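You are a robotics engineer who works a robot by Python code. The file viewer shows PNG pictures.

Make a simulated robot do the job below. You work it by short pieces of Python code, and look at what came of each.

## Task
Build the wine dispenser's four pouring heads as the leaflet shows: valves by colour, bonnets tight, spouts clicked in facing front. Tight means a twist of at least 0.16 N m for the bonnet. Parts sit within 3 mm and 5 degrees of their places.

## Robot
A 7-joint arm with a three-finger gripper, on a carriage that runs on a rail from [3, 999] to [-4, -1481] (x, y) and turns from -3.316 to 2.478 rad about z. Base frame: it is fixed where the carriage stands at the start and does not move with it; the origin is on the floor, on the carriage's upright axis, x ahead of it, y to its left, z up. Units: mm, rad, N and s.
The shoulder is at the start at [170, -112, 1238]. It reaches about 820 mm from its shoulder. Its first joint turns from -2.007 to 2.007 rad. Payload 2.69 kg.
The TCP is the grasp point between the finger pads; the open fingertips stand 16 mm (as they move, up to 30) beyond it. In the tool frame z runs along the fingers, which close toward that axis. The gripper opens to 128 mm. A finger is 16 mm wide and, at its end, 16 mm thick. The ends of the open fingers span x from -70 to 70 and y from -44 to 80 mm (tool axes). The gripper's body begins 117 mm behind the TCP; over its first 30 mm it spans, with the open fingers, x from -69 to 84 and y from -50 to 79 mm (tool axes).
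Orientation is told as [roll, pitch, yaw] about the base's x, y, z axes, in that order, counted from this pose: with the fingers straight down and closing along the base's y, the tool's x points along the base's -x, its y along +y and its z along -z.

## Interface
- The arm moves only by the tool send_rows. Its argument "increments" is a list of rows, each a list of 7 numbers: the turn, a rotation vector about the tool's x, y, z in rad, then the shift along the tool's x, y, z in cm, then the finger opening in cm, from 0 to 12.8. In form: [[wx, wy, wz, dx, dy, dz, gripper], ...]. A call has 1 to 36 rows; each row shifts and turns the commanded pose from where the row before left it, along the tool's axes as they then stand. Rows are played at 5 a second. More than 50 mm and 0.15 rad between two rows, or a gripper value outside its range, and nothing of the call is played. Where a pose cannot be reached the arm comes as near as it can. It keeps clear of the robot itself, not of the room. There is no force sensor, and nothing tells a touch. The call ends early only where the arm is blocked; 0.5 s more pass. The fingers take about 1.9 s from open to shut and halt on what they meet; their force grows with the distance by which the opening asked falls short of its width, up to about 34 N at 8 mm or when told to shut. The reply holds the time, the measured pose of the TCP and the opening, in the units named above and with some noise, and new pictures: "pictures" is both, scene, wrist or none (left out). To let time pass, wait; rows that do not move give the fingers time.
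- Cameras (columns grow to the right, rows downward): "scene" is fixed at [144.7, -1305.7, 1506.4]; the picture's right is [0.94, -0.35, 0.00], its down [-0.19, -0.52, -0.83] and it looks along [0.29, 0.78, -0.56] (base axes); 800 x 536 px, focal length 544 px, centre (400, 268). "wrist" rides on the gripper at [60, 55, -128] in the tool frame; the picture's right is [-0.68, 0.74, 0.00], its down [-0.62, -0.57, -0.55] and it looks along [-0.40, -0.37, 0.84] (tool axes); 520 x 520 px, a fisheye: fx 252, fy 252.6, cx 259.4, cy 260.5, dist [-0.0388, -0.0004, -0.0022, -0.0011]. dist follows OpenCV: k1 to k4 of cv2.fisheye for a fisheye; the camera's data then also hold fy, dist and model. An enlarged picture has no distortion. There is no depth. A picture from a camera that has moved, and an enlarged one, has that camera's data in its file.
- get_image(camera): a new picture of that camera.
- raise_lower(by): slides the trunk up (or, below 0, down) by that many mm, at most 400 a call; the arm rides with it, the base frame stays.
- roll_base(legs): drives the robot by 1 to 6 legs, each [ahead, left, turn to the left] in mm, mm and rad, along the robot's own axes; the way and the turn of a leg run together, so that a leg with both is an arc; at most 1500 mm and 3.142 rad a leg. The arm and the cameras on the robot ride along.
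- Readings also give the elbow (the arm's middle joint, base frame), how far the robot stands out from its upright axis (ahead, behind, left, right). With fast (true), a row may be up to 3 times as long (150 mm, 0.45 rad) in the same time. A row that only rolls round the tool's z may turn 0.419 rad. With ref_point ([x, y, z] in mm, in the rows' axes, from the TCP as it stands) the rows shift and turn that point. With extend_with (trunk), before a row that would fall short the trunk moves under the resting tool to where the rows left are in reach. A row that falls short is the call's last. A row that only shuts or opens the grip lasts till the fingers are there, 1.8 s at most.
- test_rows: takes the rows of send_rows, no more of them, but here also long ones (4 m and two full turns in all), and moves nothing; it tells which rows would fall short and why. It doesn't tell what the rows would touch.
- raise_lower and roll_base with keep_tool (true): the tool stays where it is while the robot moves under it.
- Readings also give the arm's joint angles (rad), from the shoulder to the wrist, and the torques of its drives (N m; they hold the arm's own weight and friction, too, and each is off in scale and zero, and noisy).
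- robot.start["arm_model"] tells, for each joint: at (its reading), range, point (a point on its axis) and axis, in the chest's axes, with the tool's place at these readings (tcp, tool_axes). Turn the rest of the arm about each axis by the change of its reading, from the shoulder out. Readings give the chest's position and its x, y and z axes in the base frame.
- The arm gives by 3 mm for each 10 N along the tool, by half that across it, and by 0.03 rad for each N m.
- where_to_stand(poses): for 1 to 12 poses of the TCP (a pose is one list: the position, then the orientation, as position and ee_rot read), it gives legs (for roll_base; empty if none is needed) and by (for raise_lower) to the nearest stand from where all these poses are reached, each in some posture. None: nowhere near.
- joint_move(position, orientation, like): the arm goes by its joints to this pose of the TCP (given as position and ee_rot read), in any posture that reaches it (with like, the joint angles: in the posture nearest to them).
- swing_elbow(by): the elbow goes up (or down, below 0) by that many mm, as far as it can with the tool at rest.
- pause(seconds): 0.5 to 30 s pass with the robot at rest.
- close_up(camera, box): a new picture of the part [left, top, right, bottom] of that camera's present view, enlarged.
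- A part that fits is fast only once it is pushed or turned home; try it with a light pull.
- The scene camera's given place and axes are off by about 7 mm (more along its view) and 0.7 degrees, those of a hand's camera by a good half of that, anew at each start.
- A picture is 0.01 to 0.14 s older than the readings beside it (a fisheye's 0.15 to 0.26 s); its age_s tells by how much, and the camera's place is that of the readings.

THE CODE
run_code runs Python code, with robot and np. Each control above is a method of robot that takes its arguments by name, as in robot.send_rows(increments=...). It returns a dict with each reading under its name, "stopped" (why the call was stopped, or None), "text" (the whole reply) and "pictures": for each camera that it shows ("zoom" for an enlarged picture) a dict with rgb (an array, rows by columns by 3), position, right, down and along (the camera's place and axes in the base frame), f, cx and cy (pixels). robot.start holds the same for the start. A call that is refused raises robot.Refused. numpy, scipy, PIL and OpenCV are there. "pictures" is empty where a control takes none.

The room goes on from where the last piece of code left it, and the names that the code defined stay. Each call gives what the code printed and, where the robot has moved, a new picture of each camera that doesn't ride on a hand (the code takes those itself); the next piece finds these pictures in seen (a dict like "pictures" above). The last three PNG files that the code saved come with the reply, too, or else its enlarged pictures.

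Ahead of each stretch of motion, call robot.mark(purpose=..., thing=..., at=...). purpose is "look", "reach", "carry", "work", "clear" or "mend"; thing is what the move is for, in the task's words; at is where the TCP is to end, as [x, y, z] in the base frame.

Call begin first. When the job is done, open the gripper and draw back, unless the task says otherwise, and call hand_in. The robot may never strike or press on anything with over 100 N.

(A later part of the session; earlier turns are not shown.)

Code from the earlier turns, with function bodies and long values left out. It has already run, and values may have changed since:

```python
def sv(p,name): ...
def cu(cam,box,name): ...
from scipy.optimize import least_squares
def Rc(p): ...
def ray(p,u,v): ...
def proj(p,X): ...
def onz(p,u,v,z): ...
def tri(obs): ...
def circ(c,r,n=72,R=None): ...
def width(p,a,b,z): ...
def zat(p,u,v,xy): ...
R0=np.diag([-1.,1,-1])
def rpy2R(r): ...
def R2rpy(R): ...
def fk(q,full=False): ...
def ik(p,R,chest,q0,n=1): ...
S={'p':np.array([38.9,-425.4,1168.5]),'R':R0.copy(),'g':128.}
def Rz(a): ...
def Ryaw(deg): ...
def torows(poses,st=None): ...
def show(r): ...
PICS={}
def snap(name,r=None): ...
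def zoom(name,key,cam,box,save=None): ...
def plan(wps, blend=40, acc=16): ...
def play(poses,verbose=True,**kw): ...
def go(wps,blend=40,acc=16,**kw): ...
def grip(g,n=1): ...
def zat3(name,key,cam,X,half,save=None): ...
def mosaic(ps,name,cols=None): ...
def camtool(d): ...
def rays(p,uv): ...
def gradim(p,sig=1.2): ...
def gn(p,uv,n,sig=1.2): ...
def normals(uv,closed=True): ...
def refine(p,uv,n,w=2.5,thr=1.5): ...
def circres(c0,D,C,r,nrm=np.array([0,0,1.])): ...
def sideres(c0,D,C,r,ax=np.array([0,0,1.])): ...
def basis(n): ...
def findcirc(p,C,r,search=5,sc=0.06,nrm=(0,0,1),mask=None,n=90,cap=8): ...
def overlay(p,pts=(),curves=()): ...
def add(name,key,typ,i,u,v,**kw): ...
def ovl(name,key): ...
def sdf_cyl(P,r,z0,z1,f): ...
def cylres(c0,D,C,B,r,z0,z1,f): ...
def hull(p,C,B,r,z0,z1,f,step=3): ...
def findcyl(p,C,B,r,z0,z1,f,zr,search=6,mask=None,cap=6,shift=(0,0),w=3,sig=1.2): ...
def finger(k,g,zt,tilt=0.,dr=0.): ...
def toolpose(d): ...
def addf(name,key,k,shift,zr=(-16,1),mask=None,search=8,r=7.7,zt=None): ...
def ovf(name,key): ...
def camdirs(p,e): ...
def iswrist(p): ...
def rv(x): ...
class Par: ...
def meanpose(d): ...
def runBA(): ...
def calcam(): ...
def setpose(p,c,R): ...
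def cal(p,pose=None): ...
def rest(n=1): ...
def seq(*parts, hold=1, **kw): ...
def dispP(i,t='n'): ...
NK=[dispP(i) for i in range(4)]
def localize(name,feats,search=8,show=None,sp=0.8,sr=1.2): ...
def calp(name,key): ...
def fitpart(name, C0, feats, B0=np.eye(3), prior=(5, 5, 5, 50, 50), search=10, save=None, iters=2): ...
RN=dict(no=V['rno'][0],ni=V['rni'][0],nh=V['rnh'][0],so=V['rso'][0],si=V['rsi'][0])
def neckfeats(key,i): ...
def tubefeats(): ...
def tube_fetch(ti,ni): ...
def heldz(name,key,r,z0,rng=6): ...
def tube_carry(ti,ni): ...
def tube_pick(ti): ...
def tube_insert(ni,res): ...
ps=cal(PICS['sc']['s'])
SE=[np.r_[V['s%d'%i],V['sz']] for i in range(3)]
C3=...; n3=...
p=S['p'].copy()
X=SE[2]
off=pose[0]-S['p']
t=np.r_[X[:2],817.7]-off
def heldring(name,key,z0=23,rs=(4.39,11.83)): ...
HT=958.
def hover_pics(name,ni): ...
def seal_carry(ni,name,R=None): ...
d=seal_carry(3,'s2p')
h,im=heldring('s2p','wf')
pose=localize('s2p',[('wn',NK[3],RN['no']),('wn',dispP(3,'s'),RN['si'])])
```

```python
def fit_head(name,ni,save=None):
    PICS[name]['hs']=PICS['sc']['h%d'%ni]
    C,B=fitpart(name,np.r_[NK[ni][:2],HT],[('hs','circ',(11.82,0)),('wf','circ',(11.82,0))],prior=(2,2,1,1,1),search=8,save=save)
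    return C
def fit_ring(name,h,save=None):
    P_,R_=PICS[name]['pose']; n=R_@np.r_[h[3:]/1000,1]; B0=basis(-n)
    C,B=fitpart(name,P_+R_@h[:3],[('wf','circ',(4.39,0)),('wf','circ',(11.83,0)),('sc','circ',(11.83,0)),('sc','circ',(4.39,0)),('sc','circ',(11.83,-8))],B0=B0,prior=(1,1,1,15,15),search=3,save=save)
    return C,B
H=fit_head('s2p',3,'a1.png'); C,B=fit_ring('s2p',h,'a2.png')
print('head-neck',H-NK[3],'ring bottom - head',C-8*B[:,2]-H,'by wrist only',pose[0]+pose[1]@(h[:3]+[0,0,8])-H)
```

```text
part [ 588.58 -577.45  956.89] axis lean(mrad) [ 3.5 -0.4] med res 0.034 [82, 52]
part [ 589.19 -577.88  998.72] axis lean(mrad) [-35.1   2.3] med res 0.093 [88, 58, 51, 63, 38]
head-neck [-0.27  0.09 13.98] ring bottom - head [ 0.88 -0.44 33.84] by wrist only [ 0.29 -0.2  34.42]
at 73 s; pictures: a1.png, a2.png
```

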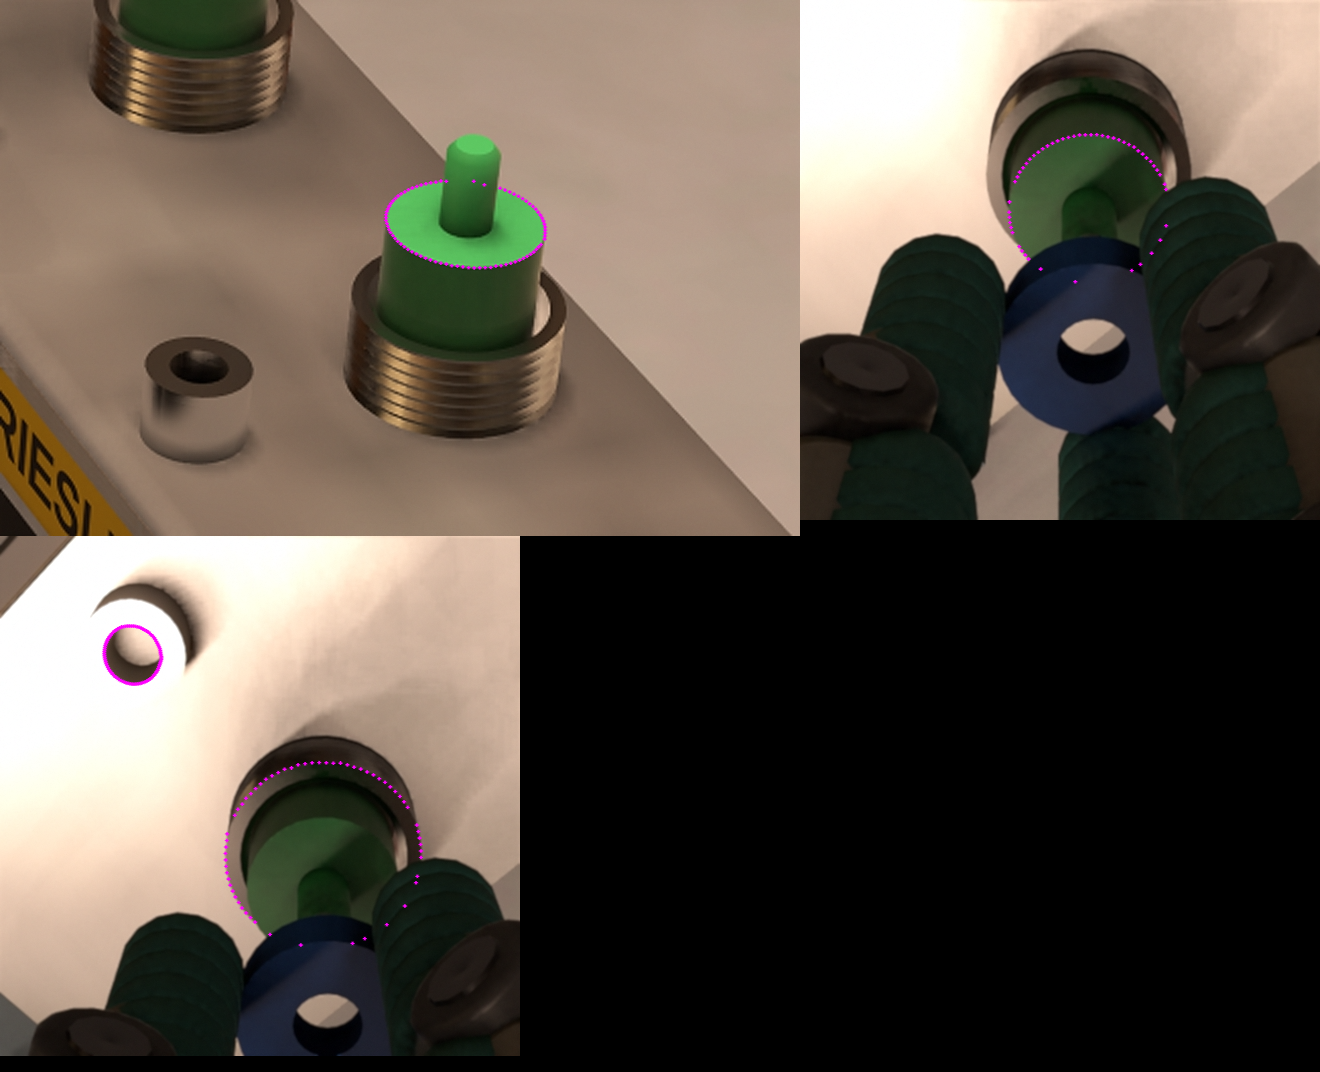

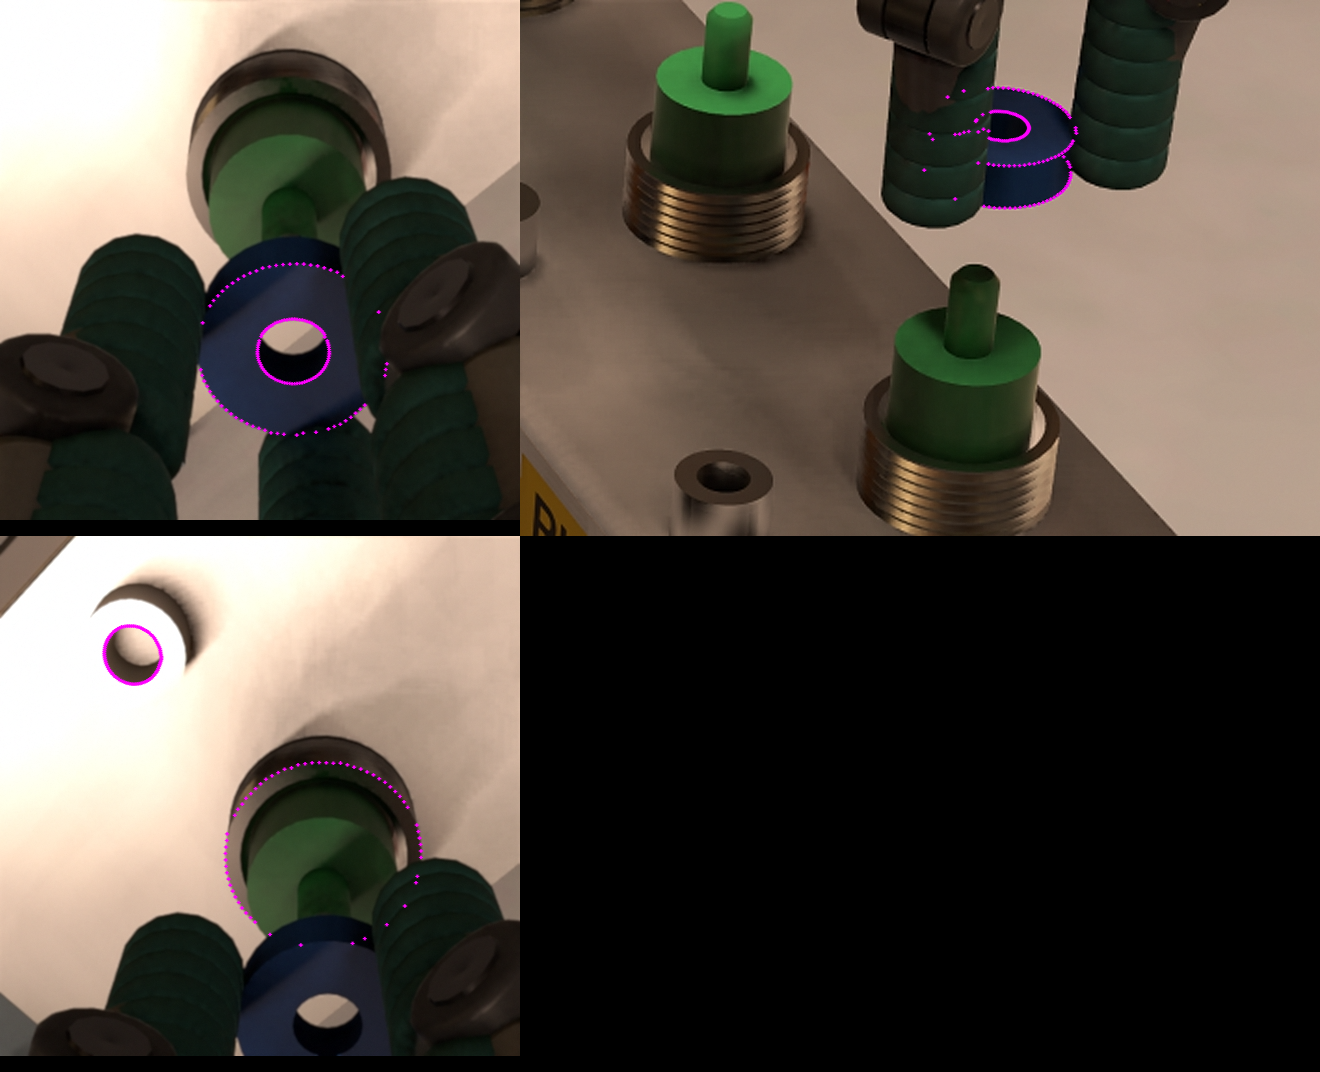

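```python
def seal_place(name,ni,dlt,h):
    a=S['p'][:2]-dlt[:2]; z=S['p'][2]
    seq(('m',[([*a,z-12],None,18,12),([*a,z-dlt[2]-1.0],None,18,7)],4),hold=2)
    d=hover_pics(name,ni); h2,im=heldring(name,'wf'); mosaic([im,d['sc']],'a2.png')
    print('ring top z',meanpose(d)[0][2]-h2[2]); assert abs(h2[2]-h[2])<2 and np.abs(h2[3:]).max()<150
seal_place('s2s',3,np.array([0.65,-0.35,33.9]),h)
```

```text
t 74.0 cmd [ 587.71 -577.19  988.1 ] err [ 0.89 -1.61  0.6 ] rot err(mrad) [-4. -3. -1.] g 22.6 tq [-0.4, -0.12, -15.1, -3.78, 0.17, -0.28, -0.06]
held [  0.19   0.62  19.91 -63.81 -99.63] [40, 34]
ring top z 969.1646200654504
Traceback (most recent call last):
  File "code39", line 7, in <module>
    seal_place('s2s',3,np.array([0.65,-0.35,33.9]),h)
    ~~~~~~~~~~^^^^^^^^^^^^^^^^^^^^^^^^^^^^^^^^^^^^^^^
  File "code39", line 6, in seal_place
    print('ring top z',meanpose(d)[0][2]-h2[2]); assert abs(h2[2]-h[2])<2 and np.abs(h2[3:]).max()<150
                                                        ^^^^^^^^^^^^^^^^^^^^^^^^^^^^^^^^^^^^^^^^^^^^^^
AssertionError
at 74 s; pictures: scene, a2.png
```

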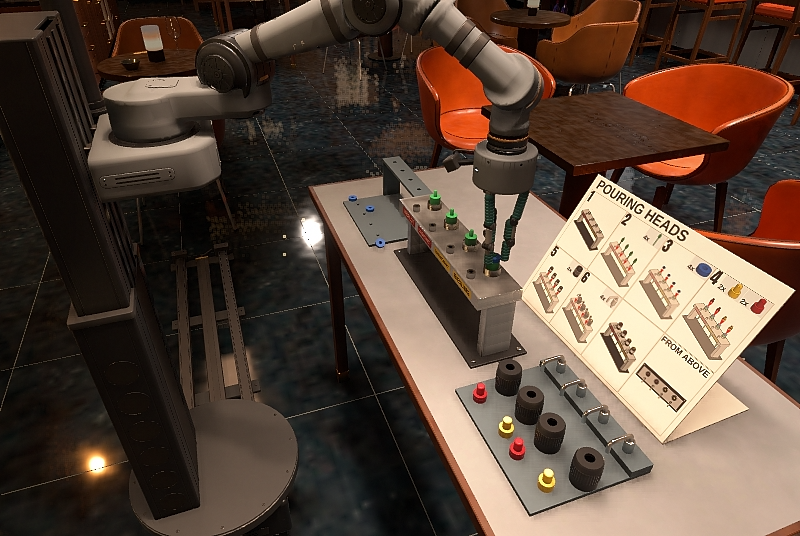

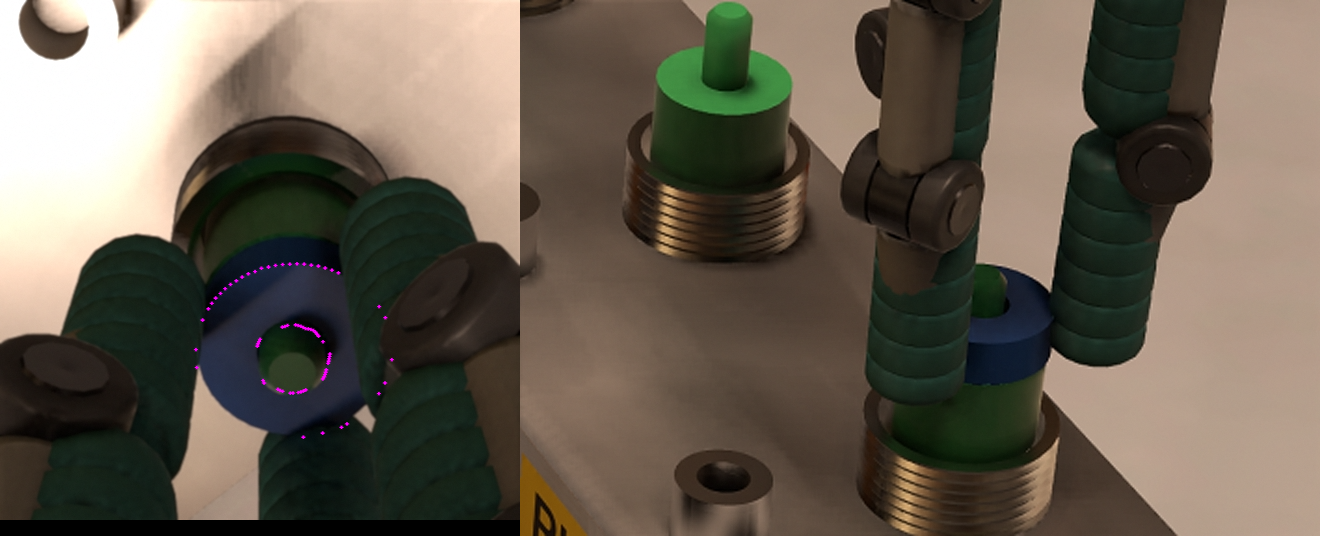

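```python
def seal_place(name,ni,dlt,h):
    a=S['p'][:2]-dlt[:2]; z=S['p'][2]
    seq(('m',[([*a,z-12],None,18,12),([*a,z-dlt[2]-1.0],None,18,7)],4),hold=2)
    d=hover_pics(name,ni); h2=heldz(name,'wf',11.83,h[2],6); mosaic([d['wf'],d['sc']],'a2.png')
    print('held z',h2,'ring top z',meanpose(d)[0][2]-h2); assert abs(h2-h[2])<2
def seal_reach(X,name,R):
    p=S['p'].copy()
    robot.mark(purpose='clear',thing='blue seal',at=[p[0],p[1],1020])
    seq(('g',36),hold=0,verbose=False)
    robot.mark(purpose='reach',thing='blue seal',at=[X[0],X[1],818])
    seq(('m',[([p[0],p[1],1030],None,36),([X[0]+15,min(X[1]-50,-130),1020],R,36),([X[0]-1,X[1]-1,920],None,36),([X[0]-1,X[1]-1,852],None,36)],[14,60,30]),hold=2)
    d=snap(name); zat3(name,'w','wrist',X,45); zat3(name,'sc','scene',X+[0,0,10],24)
    pose=localize(name,[('w',X,11.83),('w',X,4.39)])
    mosaic([overlay(d['w'],[e for _,e in d['locE']]),d['sc']],'a1.png'); return pose
def seal_grip(X,name,pose):
    off=pose[0]-S['p']; t=np.r_[X[:2],X[2]+23.2]-off; assert np.linalg.norm(off)<5
    seq(('m',[(t+[0,0,14],None,34,18),(t,None,34,10)],5),('w',1),('g',18),hold=2)
    d=snap(name); zoom(name,'wf','wrist',[215,180,305,270]); zat3(name,'sc','scene',X+[0,0,10],24)
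    h,im=heldring(name,'wf'); mosaic([im,d['sc']],'a2.png'); assert abs(d['g']-23)<1.6 and abs(h[2]-23)<2.5 and np.abs(h[3:]).max()<80
    return h
def seal_measure(name,ni):
    h,im=heldring(name,'wf')
    pose=localize(name,[('wn',NK[ni],RN['no']),('wn',dispP(ni,'s'),RN['si'])])
    H=fit_head(name,ni); C,B=fit_ring(name,h,'a3.png')
    d1=C-8*B[:,2]-H; d2=pose[0]+pose[1]@(h[:3]+[0,0,8])-H
    print('head-neck',H-NK[ni],'ring bottom - head',d1,'by wrist only',d2); return (d1+d2)/2,h
HT=956.9
pose=seal_reach(SE[1],'s1h',Ryaw(-30)); h=seal_grip(SE[1],'s1g',pose)
seal_carry(2,'s1p'); dlt,h=seal_measure('s1p',2)
```

```text
t 79.2 cmd [525.59 -15.17 852.  ] err [-0.49 -0.33  0.2 ] rot err(mrad) [-1. -2. -2.] g 35.5 tq [-0.38, -0.1, -14.69, -2.05, 0.17, -0.22, -0.12]
loc: shift [1.22 1.77 0.28] rot [ 0.08 -0.13  0.  ] rms 0.029 [90, 90] pose-cmd [0.92 1.71 0.08] [-0.9 -0.9 -1.8]
t 81.6 cmd [525.67 -15.88 817.67] err [ 0.73 -0.52 -0.07] rot err(mrad) [ 0.  0. -2.] g 22.4 tq [0.21, -0.57, -14.26, -2.31, 0.08, -0.1, -0.09]
held [-0.41  0.17 20.61  0.34 21.52] [90, 57]
t 85.5 cmd [ 588.53 -487.37 1023.  ] err [ 0.87 -0.33  0.  ] rot err(mrad) [-2. -3. -2.] g 22.4 tq [0.33, -0.75, -14.56, -4.35, 0.06, -0.12, -0.05]
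held [-0.64  0.04 21.19 -6.61 18.38] [88, 52]
loc: shift [0.44 0.45 0.1 ] rot [0.02 0.14 0.25] rms 0.081 [54, 84] pose-cmd [1.8  0.16 0.03] [-1.2 -2.4 -1.4]
part [ 588.84 -487.76  956.91] axis lean(mrad) [ 1.9 -0.7] med res 0.043 [81, 58]
part [ 591.12 -487.7  1001.57] axis lean(mrad) [-14.8  -4.9] med res 0.071 [88, 54, 51, 90, 48]
head-neck [-0.19 -0.39 14.  ] ring bottom - head [ 2.39  0.1  36.67] by wrist only [ 2.14  0.22 36.93]
at 86 s; pictures: scene, a1.png, a2.png, a3.png
```

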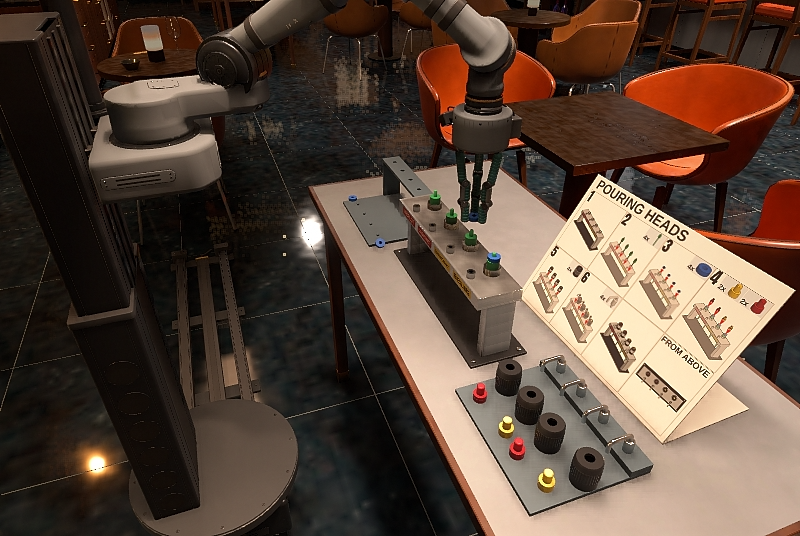

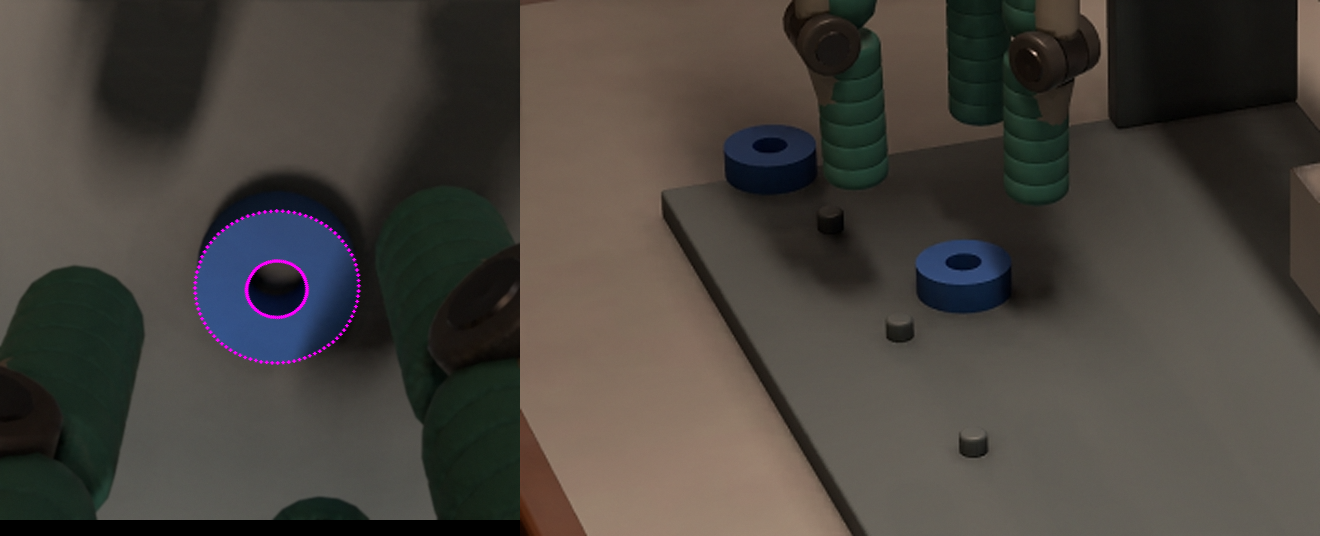

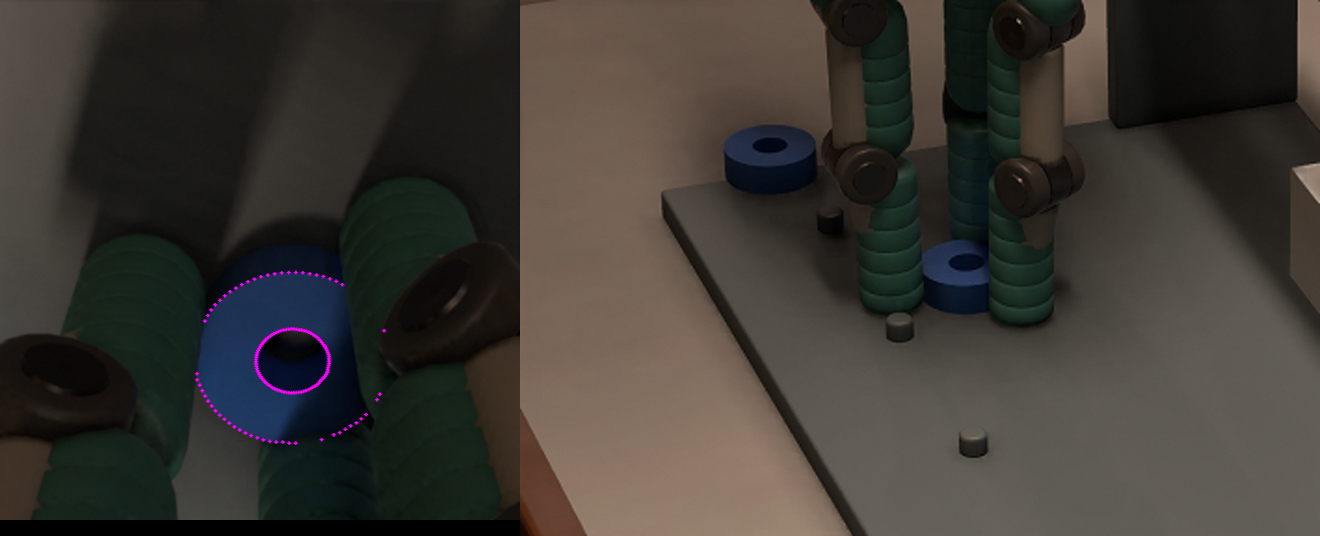

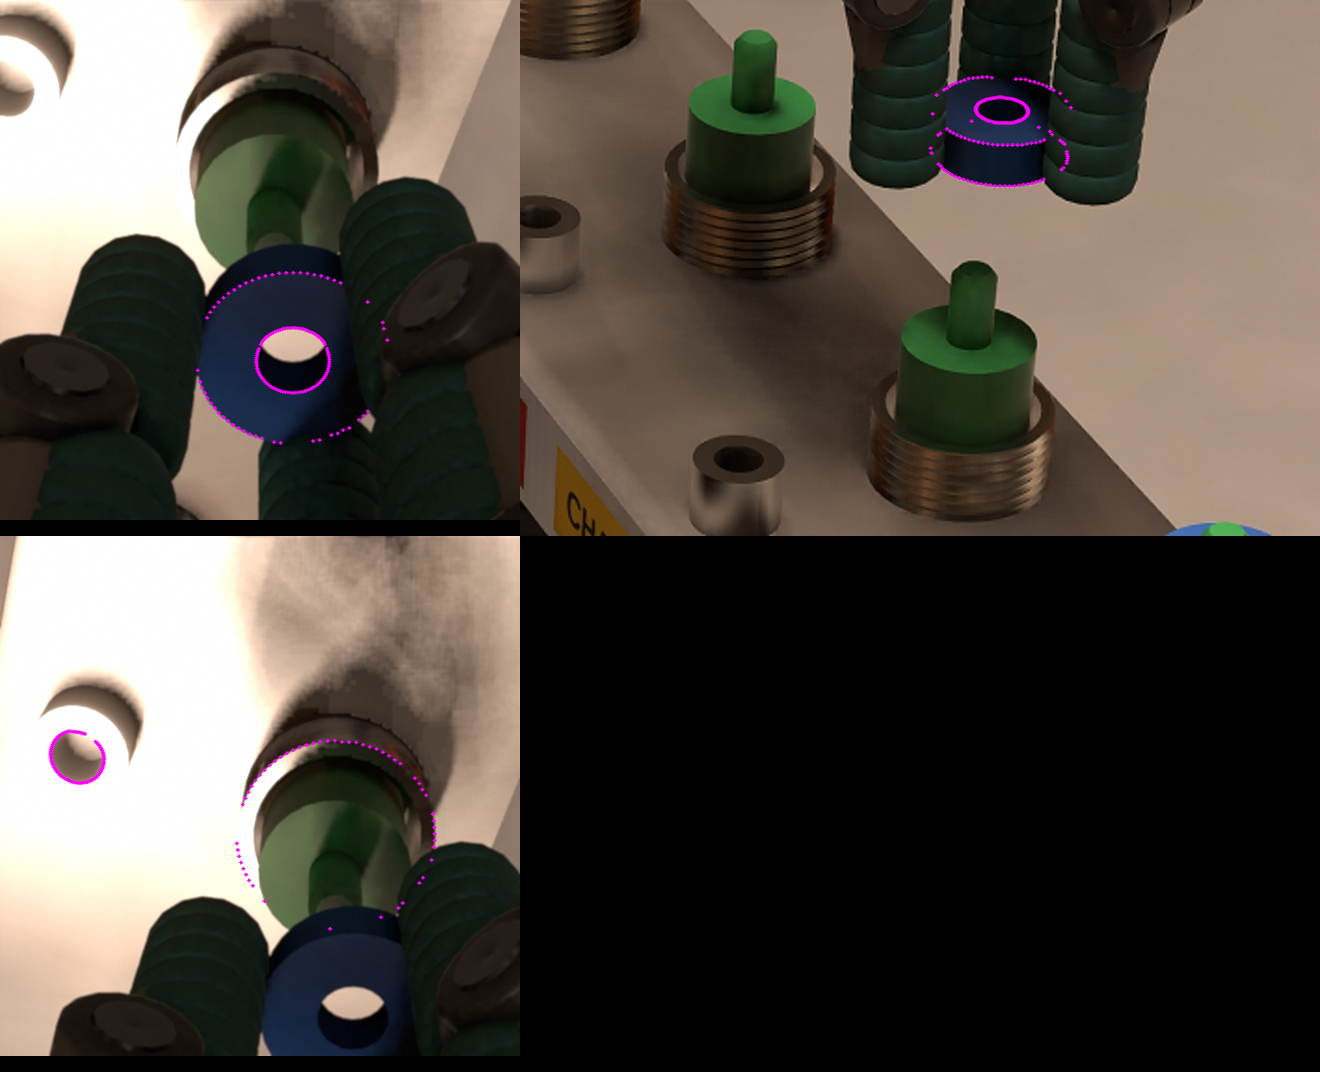

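```python
def seal_lower(name,ni,dlt):
    a=S['p'][:2]-dlt[:2]; z=S['p'][2]
    seq(('m',[([*a,z-(dlt[2]-18.5)*.6],None,18,12),([*a,z-(dlt[2]-18.5)],None,18,8)],4),hold=2)
    hover_pics(name,ni); return seal_measure(name,ni)
def seal_place(name,ni,dlt,h):
    a=S['p'][:2]-dlt[:2]; z=S['p'][2]
    seq(('m',[([*a,z-(dlt[2]-16)],None,18,5),([*a,z-dlt[2]-0.5],None,18,7)],1),hold=2)
    d=hover_pics(name,ni); h2=heldz(name,'wf',11.83,h[2],6); mosaic([d['wf'],d['sc']],'a2.png')
    print('held z',h2,'ring top z',meanpose(d)[0][2]-h2); assert abs(h2-h[2])<2
dlt,h2=seal_lower('s1q',2,dlt)
assert np.linalg.norm(dlt[:2])<1.2
seal_place('s1s',2,dlt,h)
```

```text
t 86.7 cmd [ 586.27 -487.53 1004.7 ] err [ 0.83 -0.37 -0.6 ] rot err(mrad) [-2. -3. -2.] g 22.4 tq [0.08, -0.04, -15.17, -4.05, 0.03, -0.19, -0.05]
held [-0.65  0.   21.19 -2.82 27.35] [85, 54]
loc: shift [ 0.82  0.12 -0.11] rot [-0.04  0.07  0.13] rms 0.066 [44, 90] pose-cmd [ 1.36  0.26 -0.51] [-0.4 -2.7 -0.8]
part [ 588.83 -487.79  956.93] axis lean(mrad) [ 2.4 -0.7] med res 0.044 [81, 52]
part [ 588.1  -487.45  983.25] axis lean(mrad) [-11.  -17.8] med res 0.091 [81, 52, 50, 90, 33]
head-neck [-0.2  -0.42 14.02] ring bottom - head [-0.64  0.49 18.32] by wrist only [-0.57  0.18 18.07]
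t 88.0 cmd [ 586.87 -487.87  986.  ] err [2.33 0.47 1.5 ] rot err(mrad) [-4. -2. -2.] g 22.4 tq [0.16, -0.84, -13.97, -3.67, 0.14, -0.07, -0.07]
held z 20.4439420548551 ring top z 966.4556098839599
at 88 s; pictures: scene, a3.png, a2.png
```

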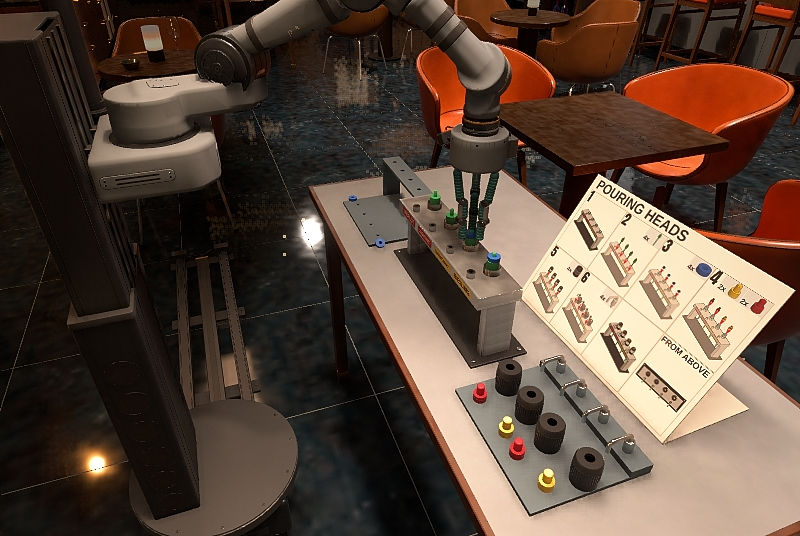

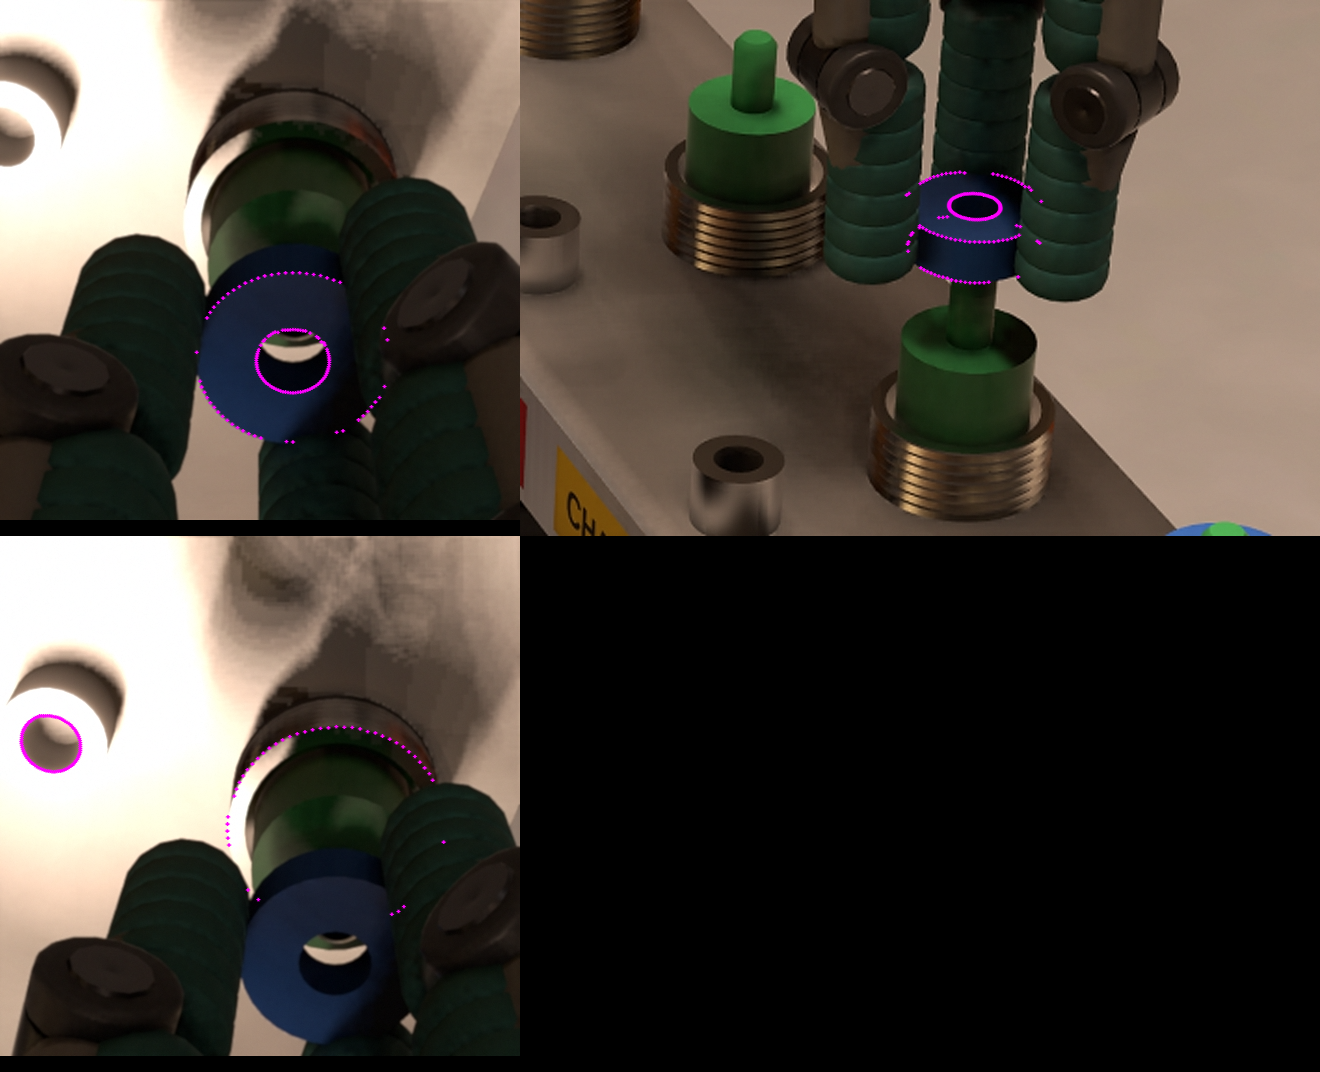

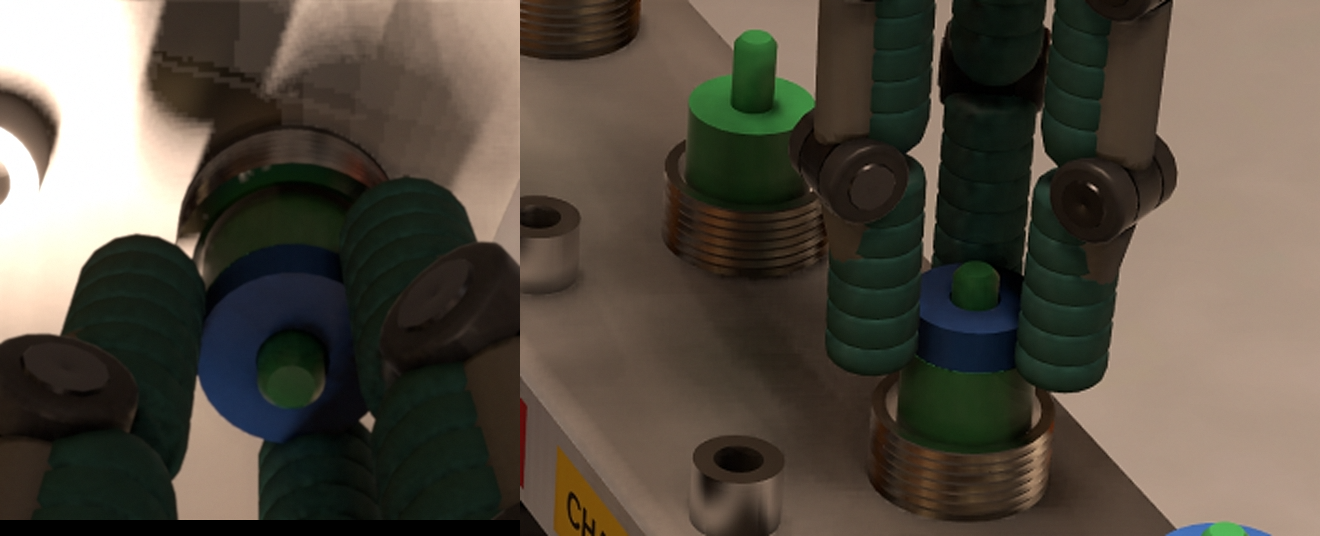

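```python
pose=seal_reach(SE[0],'s0h',Ryaw(-30))
```

```text
t 93.2 cmd [498.23  62.14 852.  ] err [ 1.77 -0.34 -0.5 ] rot err(mrad) [-0. -1.  1.] g 35.7 tq [-0.31, -0.03, -15.04, -2.33, 0.19, -0.22, -0.14]
loc: shift [-0.39  0.6   2.67] rot [0.07 0.05 0.  ] rms 0.646 [52, 15] pose-cmd [ 1.41 -0.25  1.84] [-0.1 -0.6  0.6]
at 93 s; pictures: scene, a1.png
```

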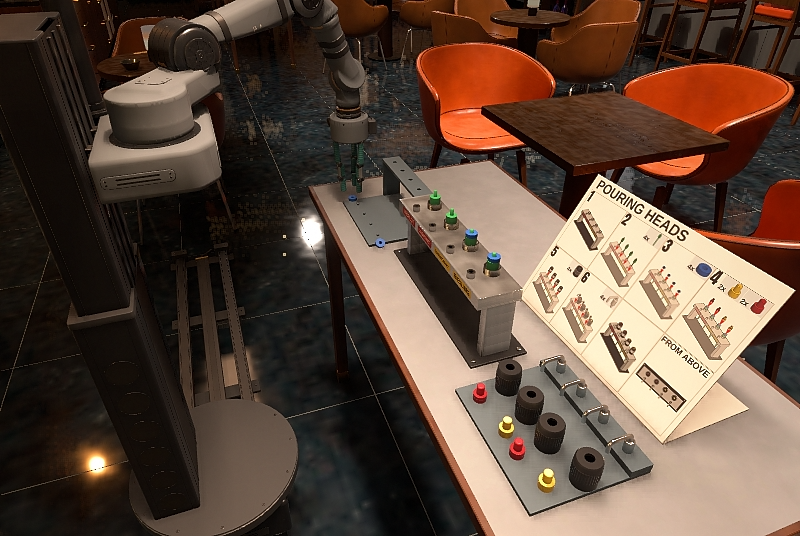

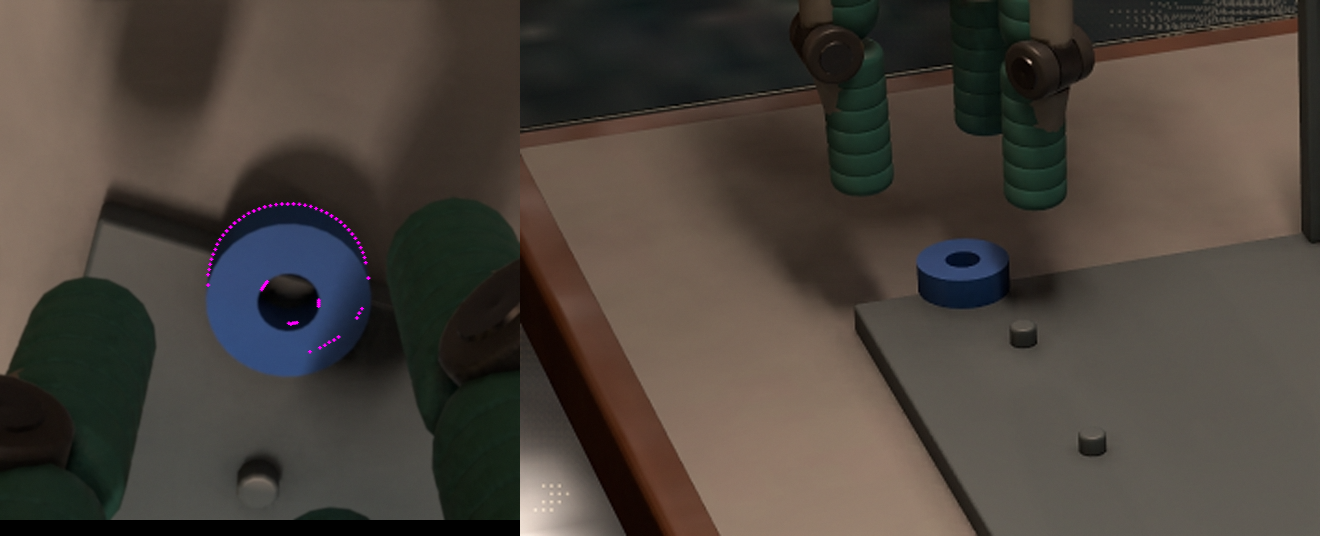

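```python
X=SE[0]; d=PICS['s0h']
pose=localize('s0h',[('w',X,11.83),('w',X,4.39)],search=22)
p=calp('s0h','w'); print('peg',onz(p,258,489,790.5),'ring',onz(p,288,301,794.5))
mosaic([overlay(d['w'],[e for _,e in d['locE']])],'a1.png')
```

```text
loc: shift [-0.78  2.01 -0.93] rot [ 0.13  0.08 -0.  ] rms 0.027 [90, 90] pose-cmd [ 1.03  1.17 -1.76] [-0.  -0.6  0.6]
peg [504.99  29.37 790.5 ] ring [499.08  63.34 794.5 ]
at 93 s; pictures: a1.png
```

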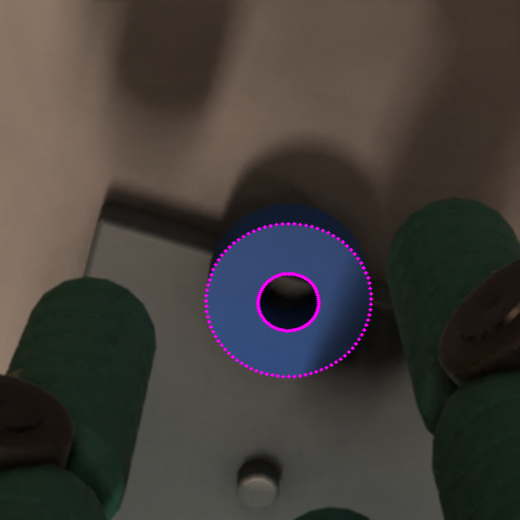

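```python
def seal_grip(X,name,pose,g=31,dz=23.4):
    off=pose[0]-S['p']; t=np.r_[X[:2],X[2]+dz]-off; assert np.linalg.norm(off)<5
    seq(('m',[(t+[0,0,14],None,g,18),(t,None,g,10)],5),('w',1),('g',18),hold=2)
    d=snap(name); zoom(name,'wf','wrist',[215,180,305,270]); zat3(name,'sc','scene',X+[0,0,10],24)
    h,im=heldring(name,'wf'); mosaic([im,d['sc']],'a2.png'); assert abs(d['g']-23)<1.6 and abs(h[2]-22.5)<2.8 and np.abs(h[3:]).max()<80
    return h
h=seal_grip(SE[0]+[0,-0.3,0],'s0g',pose)
seal_carry(1,'s0p'); dlt,h=seal_measure('s0p',1)
```

```text
t 95.5 cmd [498.2   61.67 819.71] err [ 1.5  -1.17  0.19] rot err(mrad) [ 0.  0. -2.] g 22.3 tq [0.08, -0.43, -14.82, -2.41, 0.11, -0.13, -0.1]
held [ 0.08 -0.26 22.61  1.12 -4.47] [90, 60]
t 99.5 cmd [ 588.71 -397.21 1023.  ] err [ 0.39 -0.09 -0.6 ] rot err(mrad) [ 0.  0. -2.] g 22.3 tq [0.65, -0.93, -13.91, -4.26, 0.03, 0.0, -0.05]
held [ 0.11 -0.29 22.72  3.45 -0.69] [86, 50]
loc: shift [-0.07  0.2   0.61] rot [-0.04  0.28  0.5 ] rms 0.059 [52, 78] pose-cmd [ 0.14  0.12 -0.04] [-0.8  0.4 -1. ]
part [ 588.74 -397.38  956.96] axis lean(mrad) [ 1.1 -0.2] med res 0.049 [81, 56]
part [ 588.62 -397.7   999.35] axis lean(mrad) [5.5 8.3] med res 0.086 [88, 56, 56, 90, 51]
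head-neck [-0.47 -0.17 14.05] ring bottom - head [-0.17 -0.39 34.4 ] by wrist only [-0.14  0.07 35.28]
at 99 s; pictures: scene, a2.png, a3.png
```

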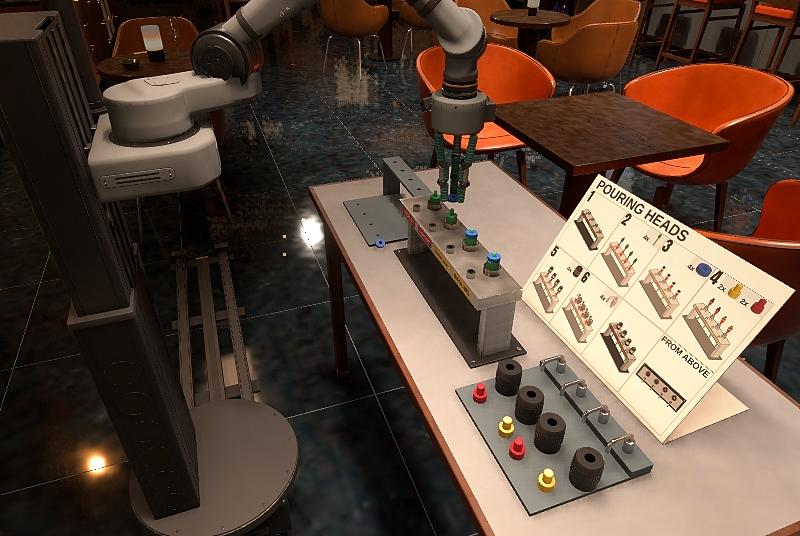

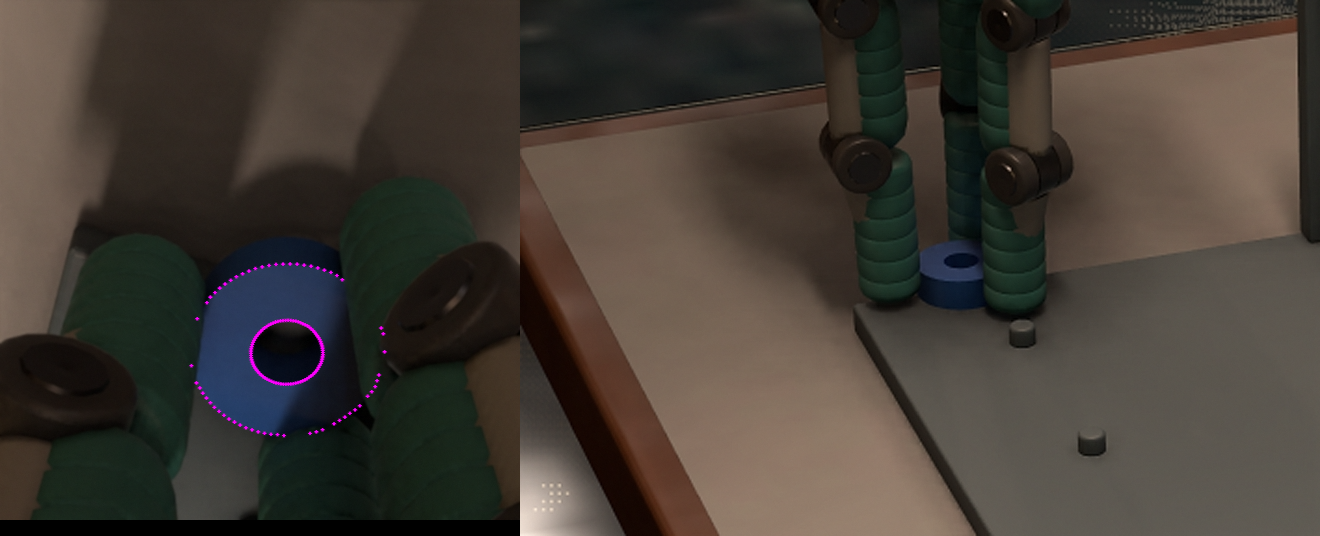

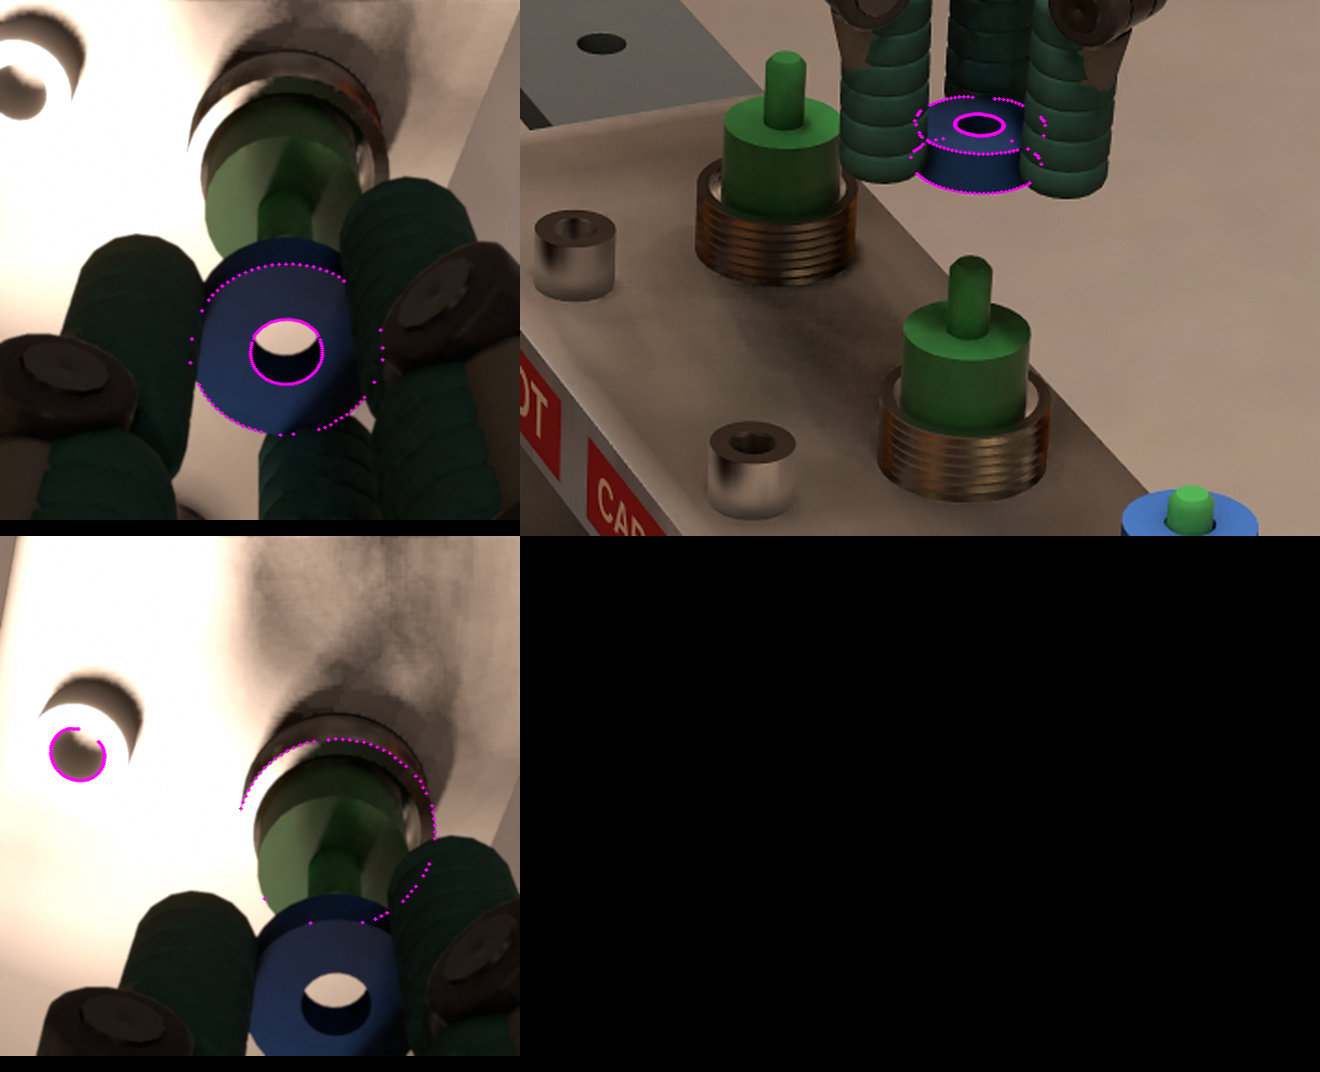

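```python
seal_place('s0s',1,dlt,h)
p=S['p'].copy()
robot.mark(purpose='clear',thing='blue seal',at=[p[0],p[1],1020])
seq(('g',36),hold=0,verbose=False)
robot.mark(purpose='reach',thing='leaning blue seal',at=[479,-195,811])
seq(('m',[([p[0],p[1],1030],None,38),([492,-215,1015],Ryaw(22),66),([478,-196,930],Ryaw(30),70),([478,-196,845],None,70)],[14,60,30]),hold=2)
name='s3h'; d=snap(name); zat3(name,'w','wrist',C3,50); zat3(name,'sc','scene',C3+[-10,0,10],28)
p=calp(name,'w'); e,C=findcirc(p,C3,11.83,search=20,nrm=n3,sc=0.02); print(C-C3,len(e))
mosaic([overlay(d['w'],[e],[proj(p,np.array([[470,-185.1,786.5],[540,-185.1,786.5]]))]),d['sc']],'a1.png')
print('pose-cmd',meanpose(d)[0]-S['p'])
```

```text
t 101.3 cmd [ 588.86 -397.05  987.66] err [ 0.94 -0.05  1.24] rot err(mrad) [-1. -2. -2.] g 22.3 tq [0.59, -0.9, -12.33, -3.16, 0.0, -0.1, -0.08]
held z 22.223709776533365 ring top z 966.431498703248
t 105.6 cmd [ 478. -196.  845.] err [-0.3 -0.2  0.5] rot err(mrad) [-2. -2. -2.] g 69.7 tq [-0.05, -0.34, -12.44, -0.24, 0.13, -0.19, -0.09]
[ 0.16 -1.37  0.75] 87
pose-cmd [-0.39  0.41 -0.15]
at 106 s; pictures: scene, a2.png, a1.png
```

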